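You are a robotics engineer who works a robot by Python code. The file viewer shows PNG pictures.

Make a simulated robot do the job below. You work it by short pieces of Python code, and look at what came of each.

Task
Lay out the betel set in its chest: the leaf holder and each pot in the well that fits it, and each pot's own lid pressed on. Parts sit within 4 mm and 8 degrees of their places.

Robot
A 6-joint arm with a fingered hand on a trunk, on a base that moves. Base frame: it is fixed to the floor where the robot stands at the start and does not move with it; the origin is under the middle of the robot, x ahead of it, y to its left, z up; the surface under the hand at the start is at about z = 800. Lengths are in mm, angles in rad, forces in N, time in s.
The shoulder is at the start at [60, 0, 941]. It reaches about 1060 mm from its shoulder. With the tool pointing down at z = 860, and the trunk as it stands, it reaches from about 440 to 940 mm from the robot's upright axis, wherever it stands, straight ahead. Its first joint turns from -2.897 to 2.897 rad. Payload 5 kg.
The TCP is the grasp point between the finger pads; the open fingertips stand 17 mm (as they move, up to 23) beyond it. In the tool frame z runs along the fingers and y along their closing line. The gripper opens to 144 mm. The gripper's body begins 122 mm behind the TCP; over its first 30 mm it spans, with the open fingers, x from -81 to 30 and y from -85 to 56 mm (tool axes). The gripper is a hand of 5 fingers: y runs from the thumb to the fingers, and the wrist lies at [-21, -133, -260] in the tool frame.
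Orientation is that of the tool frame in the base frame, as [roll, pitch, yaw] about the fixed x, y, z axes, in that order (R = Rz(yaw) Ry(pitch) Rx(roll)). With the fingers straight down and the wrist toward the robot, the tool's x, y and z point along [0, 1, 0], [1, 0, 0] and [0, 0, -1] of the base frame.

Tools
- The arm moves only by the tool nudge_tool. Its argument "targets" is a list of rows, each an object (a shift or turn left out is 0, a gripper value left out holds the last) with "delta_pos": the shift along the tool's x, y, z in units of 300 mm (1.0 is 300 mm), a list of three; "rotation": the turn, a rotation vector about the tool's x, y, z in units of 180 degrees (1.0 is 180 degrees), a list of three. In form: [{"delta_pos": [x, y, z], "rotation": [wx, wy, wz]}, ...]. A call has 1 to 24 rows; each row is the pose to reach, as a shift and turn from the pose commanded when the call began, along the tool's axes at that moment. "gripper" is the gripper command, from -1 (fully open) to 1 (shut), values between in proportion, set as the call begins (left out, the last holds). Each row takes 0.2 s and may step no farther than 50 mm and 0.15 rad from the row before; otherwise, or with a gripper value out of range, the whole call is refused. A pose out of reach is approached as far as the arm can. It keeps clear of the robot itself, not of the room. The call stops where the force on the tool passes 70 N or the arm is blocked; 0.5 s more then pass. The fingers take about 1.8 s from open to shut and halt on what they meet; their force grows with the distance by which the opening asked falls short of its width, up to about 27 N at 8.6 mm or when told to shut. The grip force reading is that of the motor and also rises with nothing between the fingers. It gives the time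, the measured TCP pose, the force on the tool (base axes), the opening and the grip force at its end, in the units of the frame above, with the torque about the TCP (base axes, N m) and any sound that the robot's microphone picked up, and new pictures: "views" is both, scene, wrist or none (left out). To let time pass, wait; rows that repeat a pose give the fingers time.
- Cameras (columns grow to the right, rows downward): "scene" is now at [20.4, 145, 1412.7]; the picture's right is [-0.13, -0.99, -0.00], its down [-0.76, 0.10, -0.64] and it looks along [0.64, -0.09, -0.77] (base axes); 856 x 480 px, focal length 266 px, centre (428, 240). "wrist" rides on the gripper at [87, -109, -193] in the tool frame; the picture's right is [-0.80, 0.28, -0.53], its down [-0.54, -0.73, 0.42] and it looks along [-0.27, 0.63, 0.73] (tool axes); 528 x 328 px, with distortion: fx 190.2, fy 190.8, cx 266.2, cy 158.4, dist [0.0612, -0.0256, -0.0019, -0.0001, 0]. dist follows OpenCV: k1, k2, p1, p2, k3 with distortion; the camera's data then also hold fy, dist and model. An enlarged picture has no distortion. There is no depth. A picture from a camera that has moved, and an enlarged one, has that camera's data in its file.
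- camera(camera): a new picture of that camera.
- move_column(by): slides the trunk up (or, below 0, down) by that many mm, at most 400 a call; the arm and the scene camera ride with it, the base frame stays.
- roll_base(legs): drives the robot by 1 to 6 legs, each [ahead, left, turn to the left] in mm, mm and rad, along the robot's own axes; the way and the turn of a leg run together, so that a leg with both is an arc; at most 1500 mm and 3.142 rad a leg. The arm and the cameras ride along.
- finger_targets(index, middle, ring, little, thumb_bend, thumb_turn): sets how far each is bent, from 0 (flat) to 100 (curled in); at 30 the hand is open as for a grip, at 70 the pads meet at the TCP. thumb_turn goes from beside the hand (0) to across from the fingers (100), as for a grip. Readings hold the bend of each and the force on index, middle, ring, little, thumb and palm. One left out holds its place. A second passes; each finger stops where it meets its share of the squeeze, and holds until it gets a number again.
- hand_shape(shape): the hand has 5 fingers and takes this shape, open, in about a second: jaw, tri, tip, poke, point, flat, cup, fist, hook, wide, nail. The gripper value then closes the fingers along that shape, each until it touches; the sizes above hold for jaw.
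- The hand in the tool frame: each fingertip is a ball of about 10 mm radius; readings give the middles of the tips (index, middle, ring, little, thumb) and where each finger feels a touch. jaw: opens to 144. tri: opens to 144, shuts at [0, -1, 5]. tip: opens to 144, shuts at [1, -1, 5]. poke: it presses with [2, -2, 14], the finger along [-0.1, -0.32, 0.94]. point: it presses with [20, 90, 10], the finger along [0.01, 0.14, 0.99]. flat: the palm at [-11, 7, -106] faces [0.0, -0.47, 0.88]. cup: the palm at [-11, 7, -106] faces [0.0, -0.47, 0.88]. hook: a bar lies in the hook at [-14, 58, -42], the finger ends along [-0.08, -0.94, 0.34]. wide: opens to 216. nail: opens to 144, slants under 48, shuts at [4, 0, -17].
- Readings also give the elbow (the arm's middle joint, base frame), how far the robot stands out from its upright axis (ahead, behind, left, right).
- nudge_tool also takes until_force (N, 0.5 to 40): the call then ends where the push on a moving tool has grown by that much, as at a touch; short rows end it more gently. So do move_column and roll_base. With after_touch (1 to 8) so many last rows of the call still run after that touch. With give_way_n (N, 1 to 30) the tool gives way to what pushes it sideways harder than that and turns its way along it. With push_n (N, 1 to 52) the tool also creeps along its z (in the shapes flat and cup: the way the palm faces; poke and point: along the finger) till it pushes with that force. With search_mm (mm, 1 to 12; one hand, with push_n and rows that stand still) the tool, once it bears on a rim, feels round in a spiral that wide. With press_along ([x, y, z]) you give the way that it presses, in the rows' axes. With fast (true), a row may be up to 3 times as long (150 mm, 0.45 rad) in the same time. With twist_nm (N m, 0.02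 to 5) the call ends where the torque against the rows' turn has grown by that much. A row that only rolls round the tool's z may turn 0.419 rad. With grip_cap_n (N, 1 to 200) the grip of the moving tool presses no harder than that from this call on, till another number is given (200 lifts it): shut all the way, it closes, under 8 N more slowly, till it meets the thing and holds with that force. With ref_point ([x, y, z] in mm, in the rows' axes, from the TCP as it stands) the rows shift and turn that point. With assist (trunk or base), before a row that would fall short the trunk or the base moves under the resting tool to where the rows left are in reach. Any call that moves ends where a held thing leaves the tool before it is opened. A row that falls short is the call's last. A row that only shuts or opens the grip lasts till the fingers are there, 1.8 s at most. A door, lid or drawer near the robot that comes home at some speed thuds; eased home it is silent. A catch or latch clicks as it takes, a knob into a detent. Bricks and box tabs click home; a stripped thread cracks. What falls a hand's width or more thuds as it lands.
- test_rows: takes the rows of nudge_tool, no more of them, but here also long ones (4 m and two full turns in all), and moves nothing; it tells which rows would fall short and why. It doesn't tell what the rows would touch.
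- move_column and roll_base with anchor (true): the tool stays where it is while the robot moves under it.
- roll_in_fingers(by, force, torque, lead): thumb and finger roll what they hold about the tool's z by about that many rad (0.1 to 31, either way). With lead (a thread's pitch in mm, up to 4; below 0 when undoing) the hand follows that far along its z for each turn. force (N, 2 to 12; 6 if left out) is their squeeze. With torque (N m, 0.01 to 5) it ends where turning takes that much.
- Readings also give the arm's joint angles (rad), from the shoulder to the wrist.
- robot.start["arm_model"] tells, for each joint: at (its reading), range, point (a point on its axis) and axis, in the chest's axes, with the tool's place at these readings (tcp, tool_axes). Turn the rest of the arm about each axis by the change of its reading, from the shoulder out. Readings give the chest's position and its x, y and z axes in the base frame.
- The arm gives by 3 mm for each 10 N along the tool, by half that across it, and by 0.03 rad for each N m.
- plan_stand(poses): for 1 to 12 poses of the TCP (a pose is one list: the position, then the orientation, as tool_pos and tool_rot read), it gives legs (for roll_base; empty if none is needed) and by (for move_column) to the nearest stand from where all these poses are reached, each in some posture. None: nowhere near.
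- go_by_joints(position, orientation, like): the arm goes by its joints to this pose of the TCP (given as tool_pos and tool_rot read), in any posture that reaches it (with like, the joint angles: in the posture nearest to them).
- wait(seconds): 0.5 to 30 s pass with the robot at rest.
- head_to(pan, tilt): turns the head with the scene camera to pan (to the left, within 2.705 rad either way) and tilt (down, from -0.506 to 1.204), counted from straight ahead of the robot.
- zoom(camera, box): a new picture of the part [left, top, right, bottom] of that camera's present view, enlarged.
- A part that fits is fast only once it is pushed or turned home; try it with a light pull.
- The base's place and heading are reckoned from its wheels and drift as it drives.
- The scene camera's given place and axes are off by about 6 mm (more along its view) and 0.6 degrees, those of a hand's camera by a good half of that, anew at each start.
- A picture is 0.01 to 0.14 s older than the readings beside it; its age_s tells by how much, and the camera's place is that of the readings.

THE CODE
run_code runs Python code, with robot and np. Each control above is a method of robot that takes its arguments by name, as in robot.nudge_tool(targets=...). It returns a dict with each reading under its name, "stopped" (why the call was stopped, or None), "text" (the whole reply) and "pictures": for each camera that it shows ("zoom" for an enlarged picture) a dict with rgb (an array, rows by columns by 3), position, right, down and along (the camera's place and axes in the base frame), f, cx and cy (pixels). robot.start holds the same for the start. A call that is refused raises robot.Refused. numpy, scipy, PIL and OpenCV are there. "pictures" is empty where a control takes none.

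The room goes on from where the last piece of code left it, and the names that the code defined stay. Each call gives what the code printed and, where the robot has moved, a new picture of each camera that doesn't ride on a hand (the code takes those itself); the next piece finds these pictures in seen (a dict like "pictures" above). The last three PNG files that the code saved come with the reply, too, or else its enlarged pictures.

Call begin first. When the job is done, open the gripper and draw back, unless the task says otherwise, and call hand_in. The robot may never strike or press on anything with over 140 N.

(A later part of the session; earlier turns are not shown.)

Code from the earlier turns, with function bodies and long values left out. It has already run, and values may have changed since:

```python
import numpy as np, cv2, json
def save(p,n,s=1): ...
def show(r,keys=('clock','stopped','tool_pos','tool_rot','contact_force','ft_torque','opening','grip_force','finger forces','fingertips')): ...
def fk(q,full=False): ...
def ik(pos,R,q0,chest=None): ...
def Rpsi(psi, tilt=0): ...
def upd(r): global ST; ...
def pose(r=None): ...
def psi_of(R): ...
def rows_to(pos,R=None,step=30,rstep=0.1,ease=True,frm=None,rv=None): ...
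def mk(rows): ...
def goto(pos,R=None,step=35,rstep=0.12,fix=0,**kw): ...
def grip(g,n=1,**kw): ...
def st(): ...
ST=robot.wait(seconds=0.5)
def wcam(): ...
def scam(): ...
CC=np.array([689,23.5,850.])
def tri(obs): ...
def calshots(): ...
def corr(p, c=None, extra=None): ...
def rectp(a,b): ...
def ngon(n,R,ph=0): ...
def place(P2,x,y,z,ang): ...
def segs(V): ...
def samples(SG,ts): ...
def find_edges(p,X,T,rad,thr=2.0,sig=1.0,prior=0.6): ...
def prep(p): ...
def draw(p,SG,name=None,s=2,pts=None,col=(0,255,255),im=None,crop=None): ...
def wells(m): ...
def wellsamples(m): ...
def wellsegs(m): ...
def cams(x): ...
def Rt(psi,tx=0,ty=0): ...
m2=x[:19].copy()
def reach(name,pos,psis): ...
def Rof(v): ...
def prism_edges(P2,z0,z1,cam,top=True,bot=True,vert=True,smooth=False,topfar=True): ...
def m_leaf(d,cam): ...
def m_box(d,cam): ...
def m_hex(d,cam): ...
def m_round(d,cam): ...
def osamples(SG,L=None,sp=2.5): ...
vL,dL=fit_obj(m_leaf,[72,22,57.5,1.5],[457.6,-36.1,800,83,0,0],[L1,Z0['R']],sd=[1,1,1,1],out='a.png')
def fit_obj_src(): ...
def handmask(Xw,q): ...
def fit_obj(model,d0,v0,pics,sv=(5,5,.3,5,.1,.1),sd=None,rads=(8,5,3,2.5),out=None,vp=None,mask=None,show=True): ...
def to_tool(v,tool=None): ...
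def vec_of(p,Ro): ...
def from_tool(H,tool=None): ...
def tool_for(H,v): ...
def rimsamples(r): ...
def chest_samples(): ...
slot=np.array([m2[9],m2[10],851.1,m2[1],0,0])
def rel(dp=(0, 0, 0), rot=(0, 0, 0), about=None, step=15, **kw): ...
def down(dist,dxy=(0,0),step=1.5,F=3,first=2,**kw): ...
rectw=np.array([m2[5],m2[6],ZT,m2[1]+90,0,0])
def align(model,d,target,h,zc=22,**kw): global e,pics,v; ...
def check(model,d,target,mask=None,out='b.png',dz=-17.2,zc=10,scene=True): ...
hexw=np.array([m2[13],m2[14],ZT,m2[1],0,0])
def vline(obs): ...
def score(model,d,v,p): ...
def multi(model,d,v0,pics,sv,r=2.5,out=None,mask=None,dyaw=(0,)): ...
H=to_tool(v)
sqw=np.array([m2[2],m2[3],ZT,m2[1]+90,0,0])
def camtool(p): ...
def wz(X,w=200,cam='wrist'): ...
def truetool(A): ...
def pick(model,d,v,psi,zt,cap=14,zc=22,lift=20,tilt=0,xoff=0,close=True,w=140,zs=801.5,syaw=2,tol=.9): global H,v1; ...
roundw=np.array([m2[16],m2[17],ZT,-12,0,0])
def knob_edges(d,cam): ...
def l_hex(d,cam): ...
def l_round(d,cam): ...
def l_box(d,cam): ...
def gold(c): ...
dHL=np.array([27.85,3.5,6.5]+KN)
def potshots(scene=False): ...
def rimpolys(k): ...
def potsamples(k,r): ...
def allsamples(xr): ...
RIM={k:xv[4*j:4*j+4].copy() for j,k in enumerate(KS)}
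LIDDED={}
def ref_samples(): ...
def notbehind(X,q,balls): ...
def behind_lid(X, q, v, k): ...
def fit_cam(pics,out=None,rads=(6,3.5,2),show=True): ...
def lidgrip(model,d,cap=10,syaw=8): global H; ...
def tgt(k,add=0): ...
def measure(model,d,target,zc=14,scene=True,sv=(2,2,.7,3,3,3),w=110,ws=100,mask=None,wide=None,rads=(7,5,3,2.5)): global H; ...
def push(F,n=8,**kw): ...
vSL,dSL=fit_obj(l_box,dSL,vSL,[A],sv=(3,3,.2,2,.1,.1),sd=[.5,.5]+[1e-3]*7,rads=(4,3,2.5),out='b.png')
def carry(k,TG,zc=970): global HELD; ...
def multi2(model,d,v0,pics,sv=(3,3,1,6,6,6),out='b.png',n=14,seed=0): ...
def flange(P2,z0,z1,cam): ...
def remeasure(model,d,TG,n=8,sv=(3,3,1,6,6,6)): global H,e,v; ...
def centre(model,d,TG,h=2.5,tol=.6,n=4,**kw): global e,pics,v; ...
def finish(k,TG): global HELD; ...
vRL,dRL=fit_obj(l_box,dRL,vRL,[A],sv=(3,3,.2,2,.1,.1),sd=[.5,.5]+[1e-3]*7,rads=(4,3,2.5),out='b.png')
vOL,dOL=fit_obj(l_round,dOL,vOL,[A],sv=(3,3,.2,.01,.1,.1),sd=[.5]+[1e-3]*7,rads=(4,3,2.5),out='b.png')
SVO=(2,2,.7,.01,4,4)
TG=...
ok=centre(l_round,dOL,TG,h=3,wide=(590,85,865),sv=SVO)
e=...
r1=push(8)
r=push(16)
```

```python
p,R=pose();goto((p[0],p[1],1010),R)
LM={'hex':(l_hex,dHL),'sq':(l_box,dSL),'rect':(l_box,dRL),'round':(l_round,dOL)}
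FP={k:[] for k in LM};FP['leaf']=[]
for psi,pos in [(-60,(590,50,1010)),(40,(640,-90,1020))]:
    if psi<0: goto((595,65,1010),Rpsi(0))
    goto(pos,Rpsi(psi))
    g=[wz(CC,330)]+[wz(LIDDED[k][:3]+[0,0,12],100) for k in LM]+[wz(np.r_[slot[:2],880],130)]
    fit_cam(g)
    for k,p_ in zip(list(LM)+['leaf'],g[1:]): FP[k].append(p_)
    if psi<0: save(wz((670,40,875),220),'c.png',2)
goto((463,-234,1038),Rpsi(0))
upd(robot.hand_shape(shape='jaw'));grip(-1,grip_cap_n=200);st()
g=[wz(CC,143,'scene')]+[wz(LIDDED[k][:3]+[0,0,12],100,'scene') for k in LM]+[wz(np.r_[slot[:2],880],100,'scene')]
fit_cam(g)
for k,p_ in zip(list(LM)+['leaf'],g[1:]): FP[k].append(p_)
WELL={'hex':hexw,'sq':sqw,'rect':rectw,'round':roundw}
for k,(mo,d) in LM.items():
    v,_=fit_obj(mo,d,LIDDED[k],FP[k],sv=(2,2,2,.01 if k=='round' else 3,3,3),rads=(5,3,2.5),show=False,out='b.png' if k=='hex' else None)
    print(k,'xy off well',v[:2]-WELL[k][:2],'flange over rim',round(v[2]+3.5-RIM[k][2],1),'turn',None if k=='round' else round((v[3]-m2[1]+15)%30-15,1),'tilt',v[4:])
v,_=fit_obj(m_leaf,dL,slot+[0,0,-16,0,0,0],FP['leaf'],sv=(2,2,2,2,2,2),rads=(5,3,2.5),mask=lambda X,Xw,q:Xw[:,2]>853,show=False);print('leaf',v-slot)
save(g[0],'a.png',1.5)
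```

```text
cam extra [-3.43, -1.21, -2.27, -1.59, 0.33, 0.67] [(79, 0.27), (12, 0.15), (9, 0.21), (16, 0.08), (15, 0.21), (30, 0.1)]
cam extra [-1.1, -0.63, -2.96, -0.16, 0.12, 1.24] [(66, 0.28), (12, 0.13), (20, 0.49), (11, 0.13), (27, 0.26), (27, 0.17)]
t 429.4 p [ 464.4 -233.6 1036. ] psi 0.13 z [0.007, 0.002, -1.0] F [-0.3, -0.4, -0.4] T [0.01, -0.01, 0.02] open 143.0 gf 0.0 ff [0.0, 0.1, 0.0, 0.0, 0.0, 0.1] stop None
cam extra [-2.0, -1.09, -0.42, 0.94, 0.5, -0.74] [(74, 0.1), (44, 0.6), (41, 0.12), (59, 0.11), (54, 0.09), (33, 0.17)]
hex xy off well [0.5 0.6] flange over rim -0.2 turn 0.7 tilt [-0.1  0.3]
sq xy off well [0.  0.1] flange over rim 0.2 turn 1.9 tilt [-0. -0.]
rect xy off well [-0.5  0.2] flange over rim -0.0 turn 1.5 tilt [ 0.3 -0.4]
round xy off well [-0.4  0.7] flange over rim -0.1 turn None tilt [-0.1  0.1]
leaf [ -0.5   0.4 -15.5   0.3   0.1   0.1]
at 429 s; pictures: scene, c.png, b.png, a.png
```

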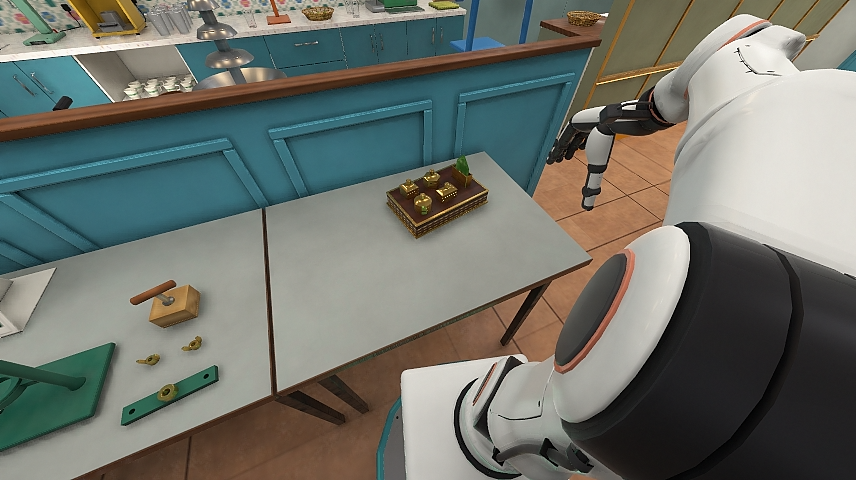

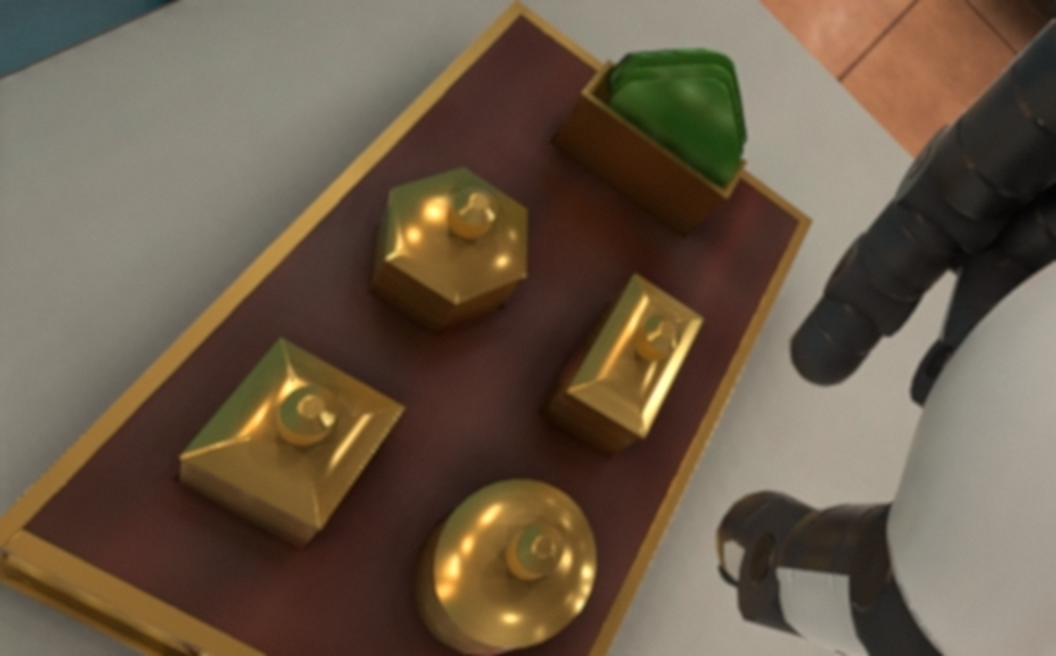

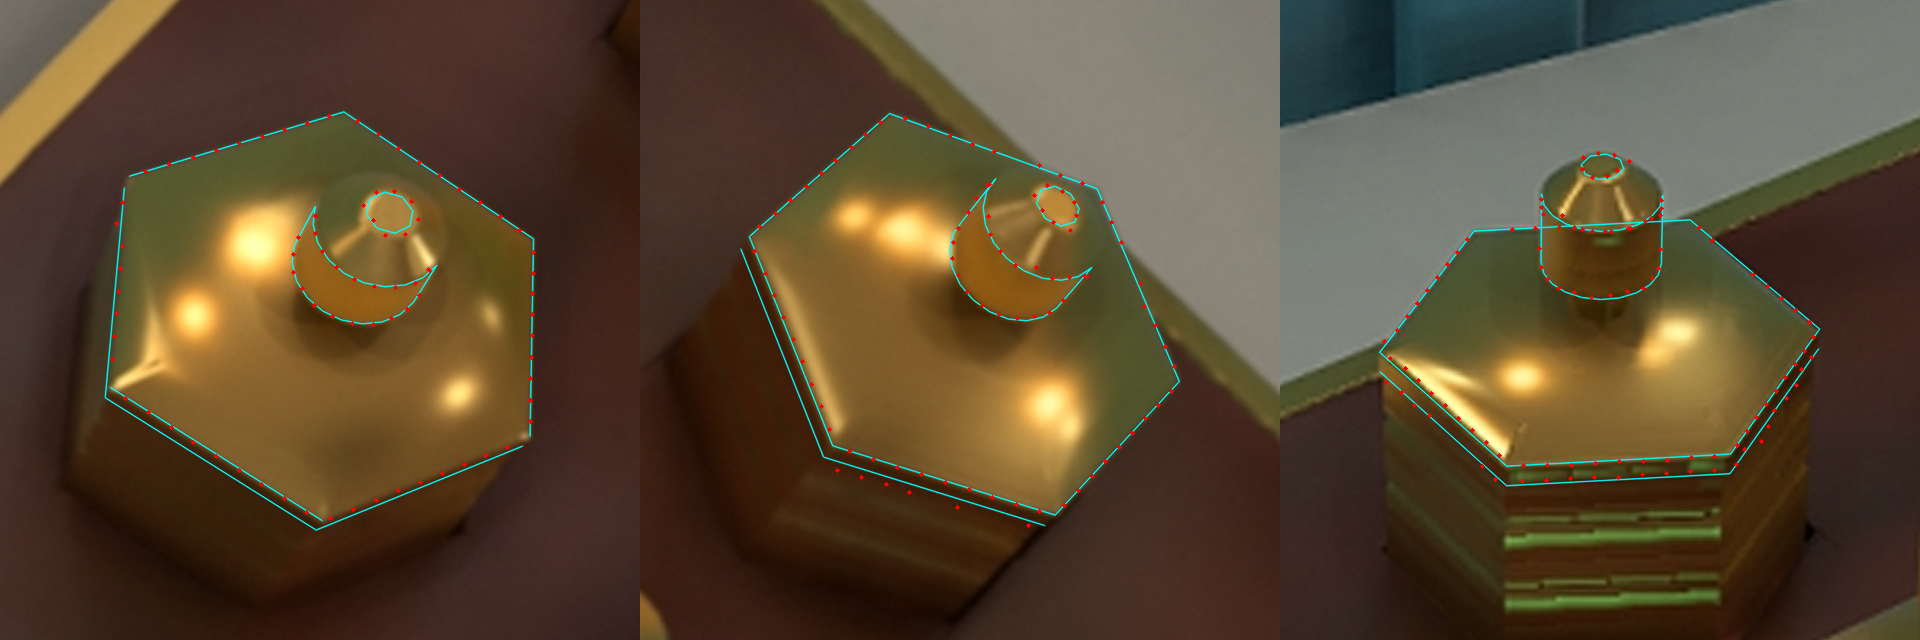

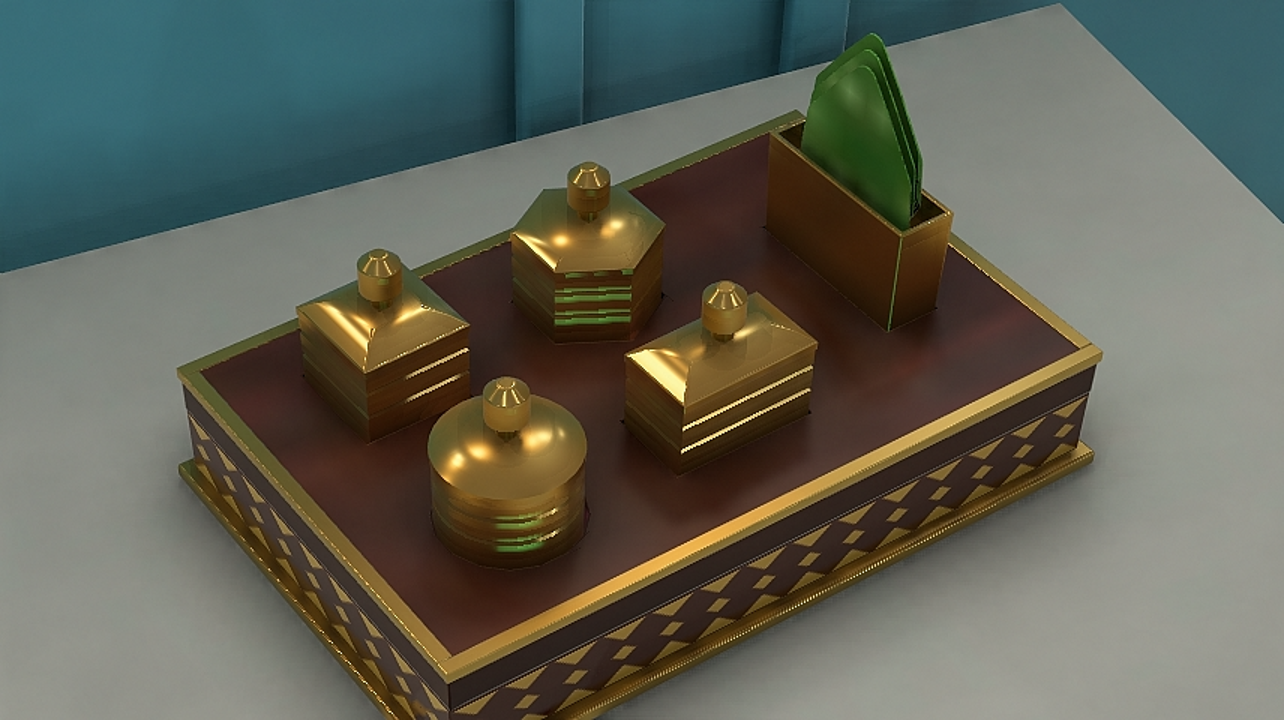

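Request:
hand_in()

```text
Handed in.
```

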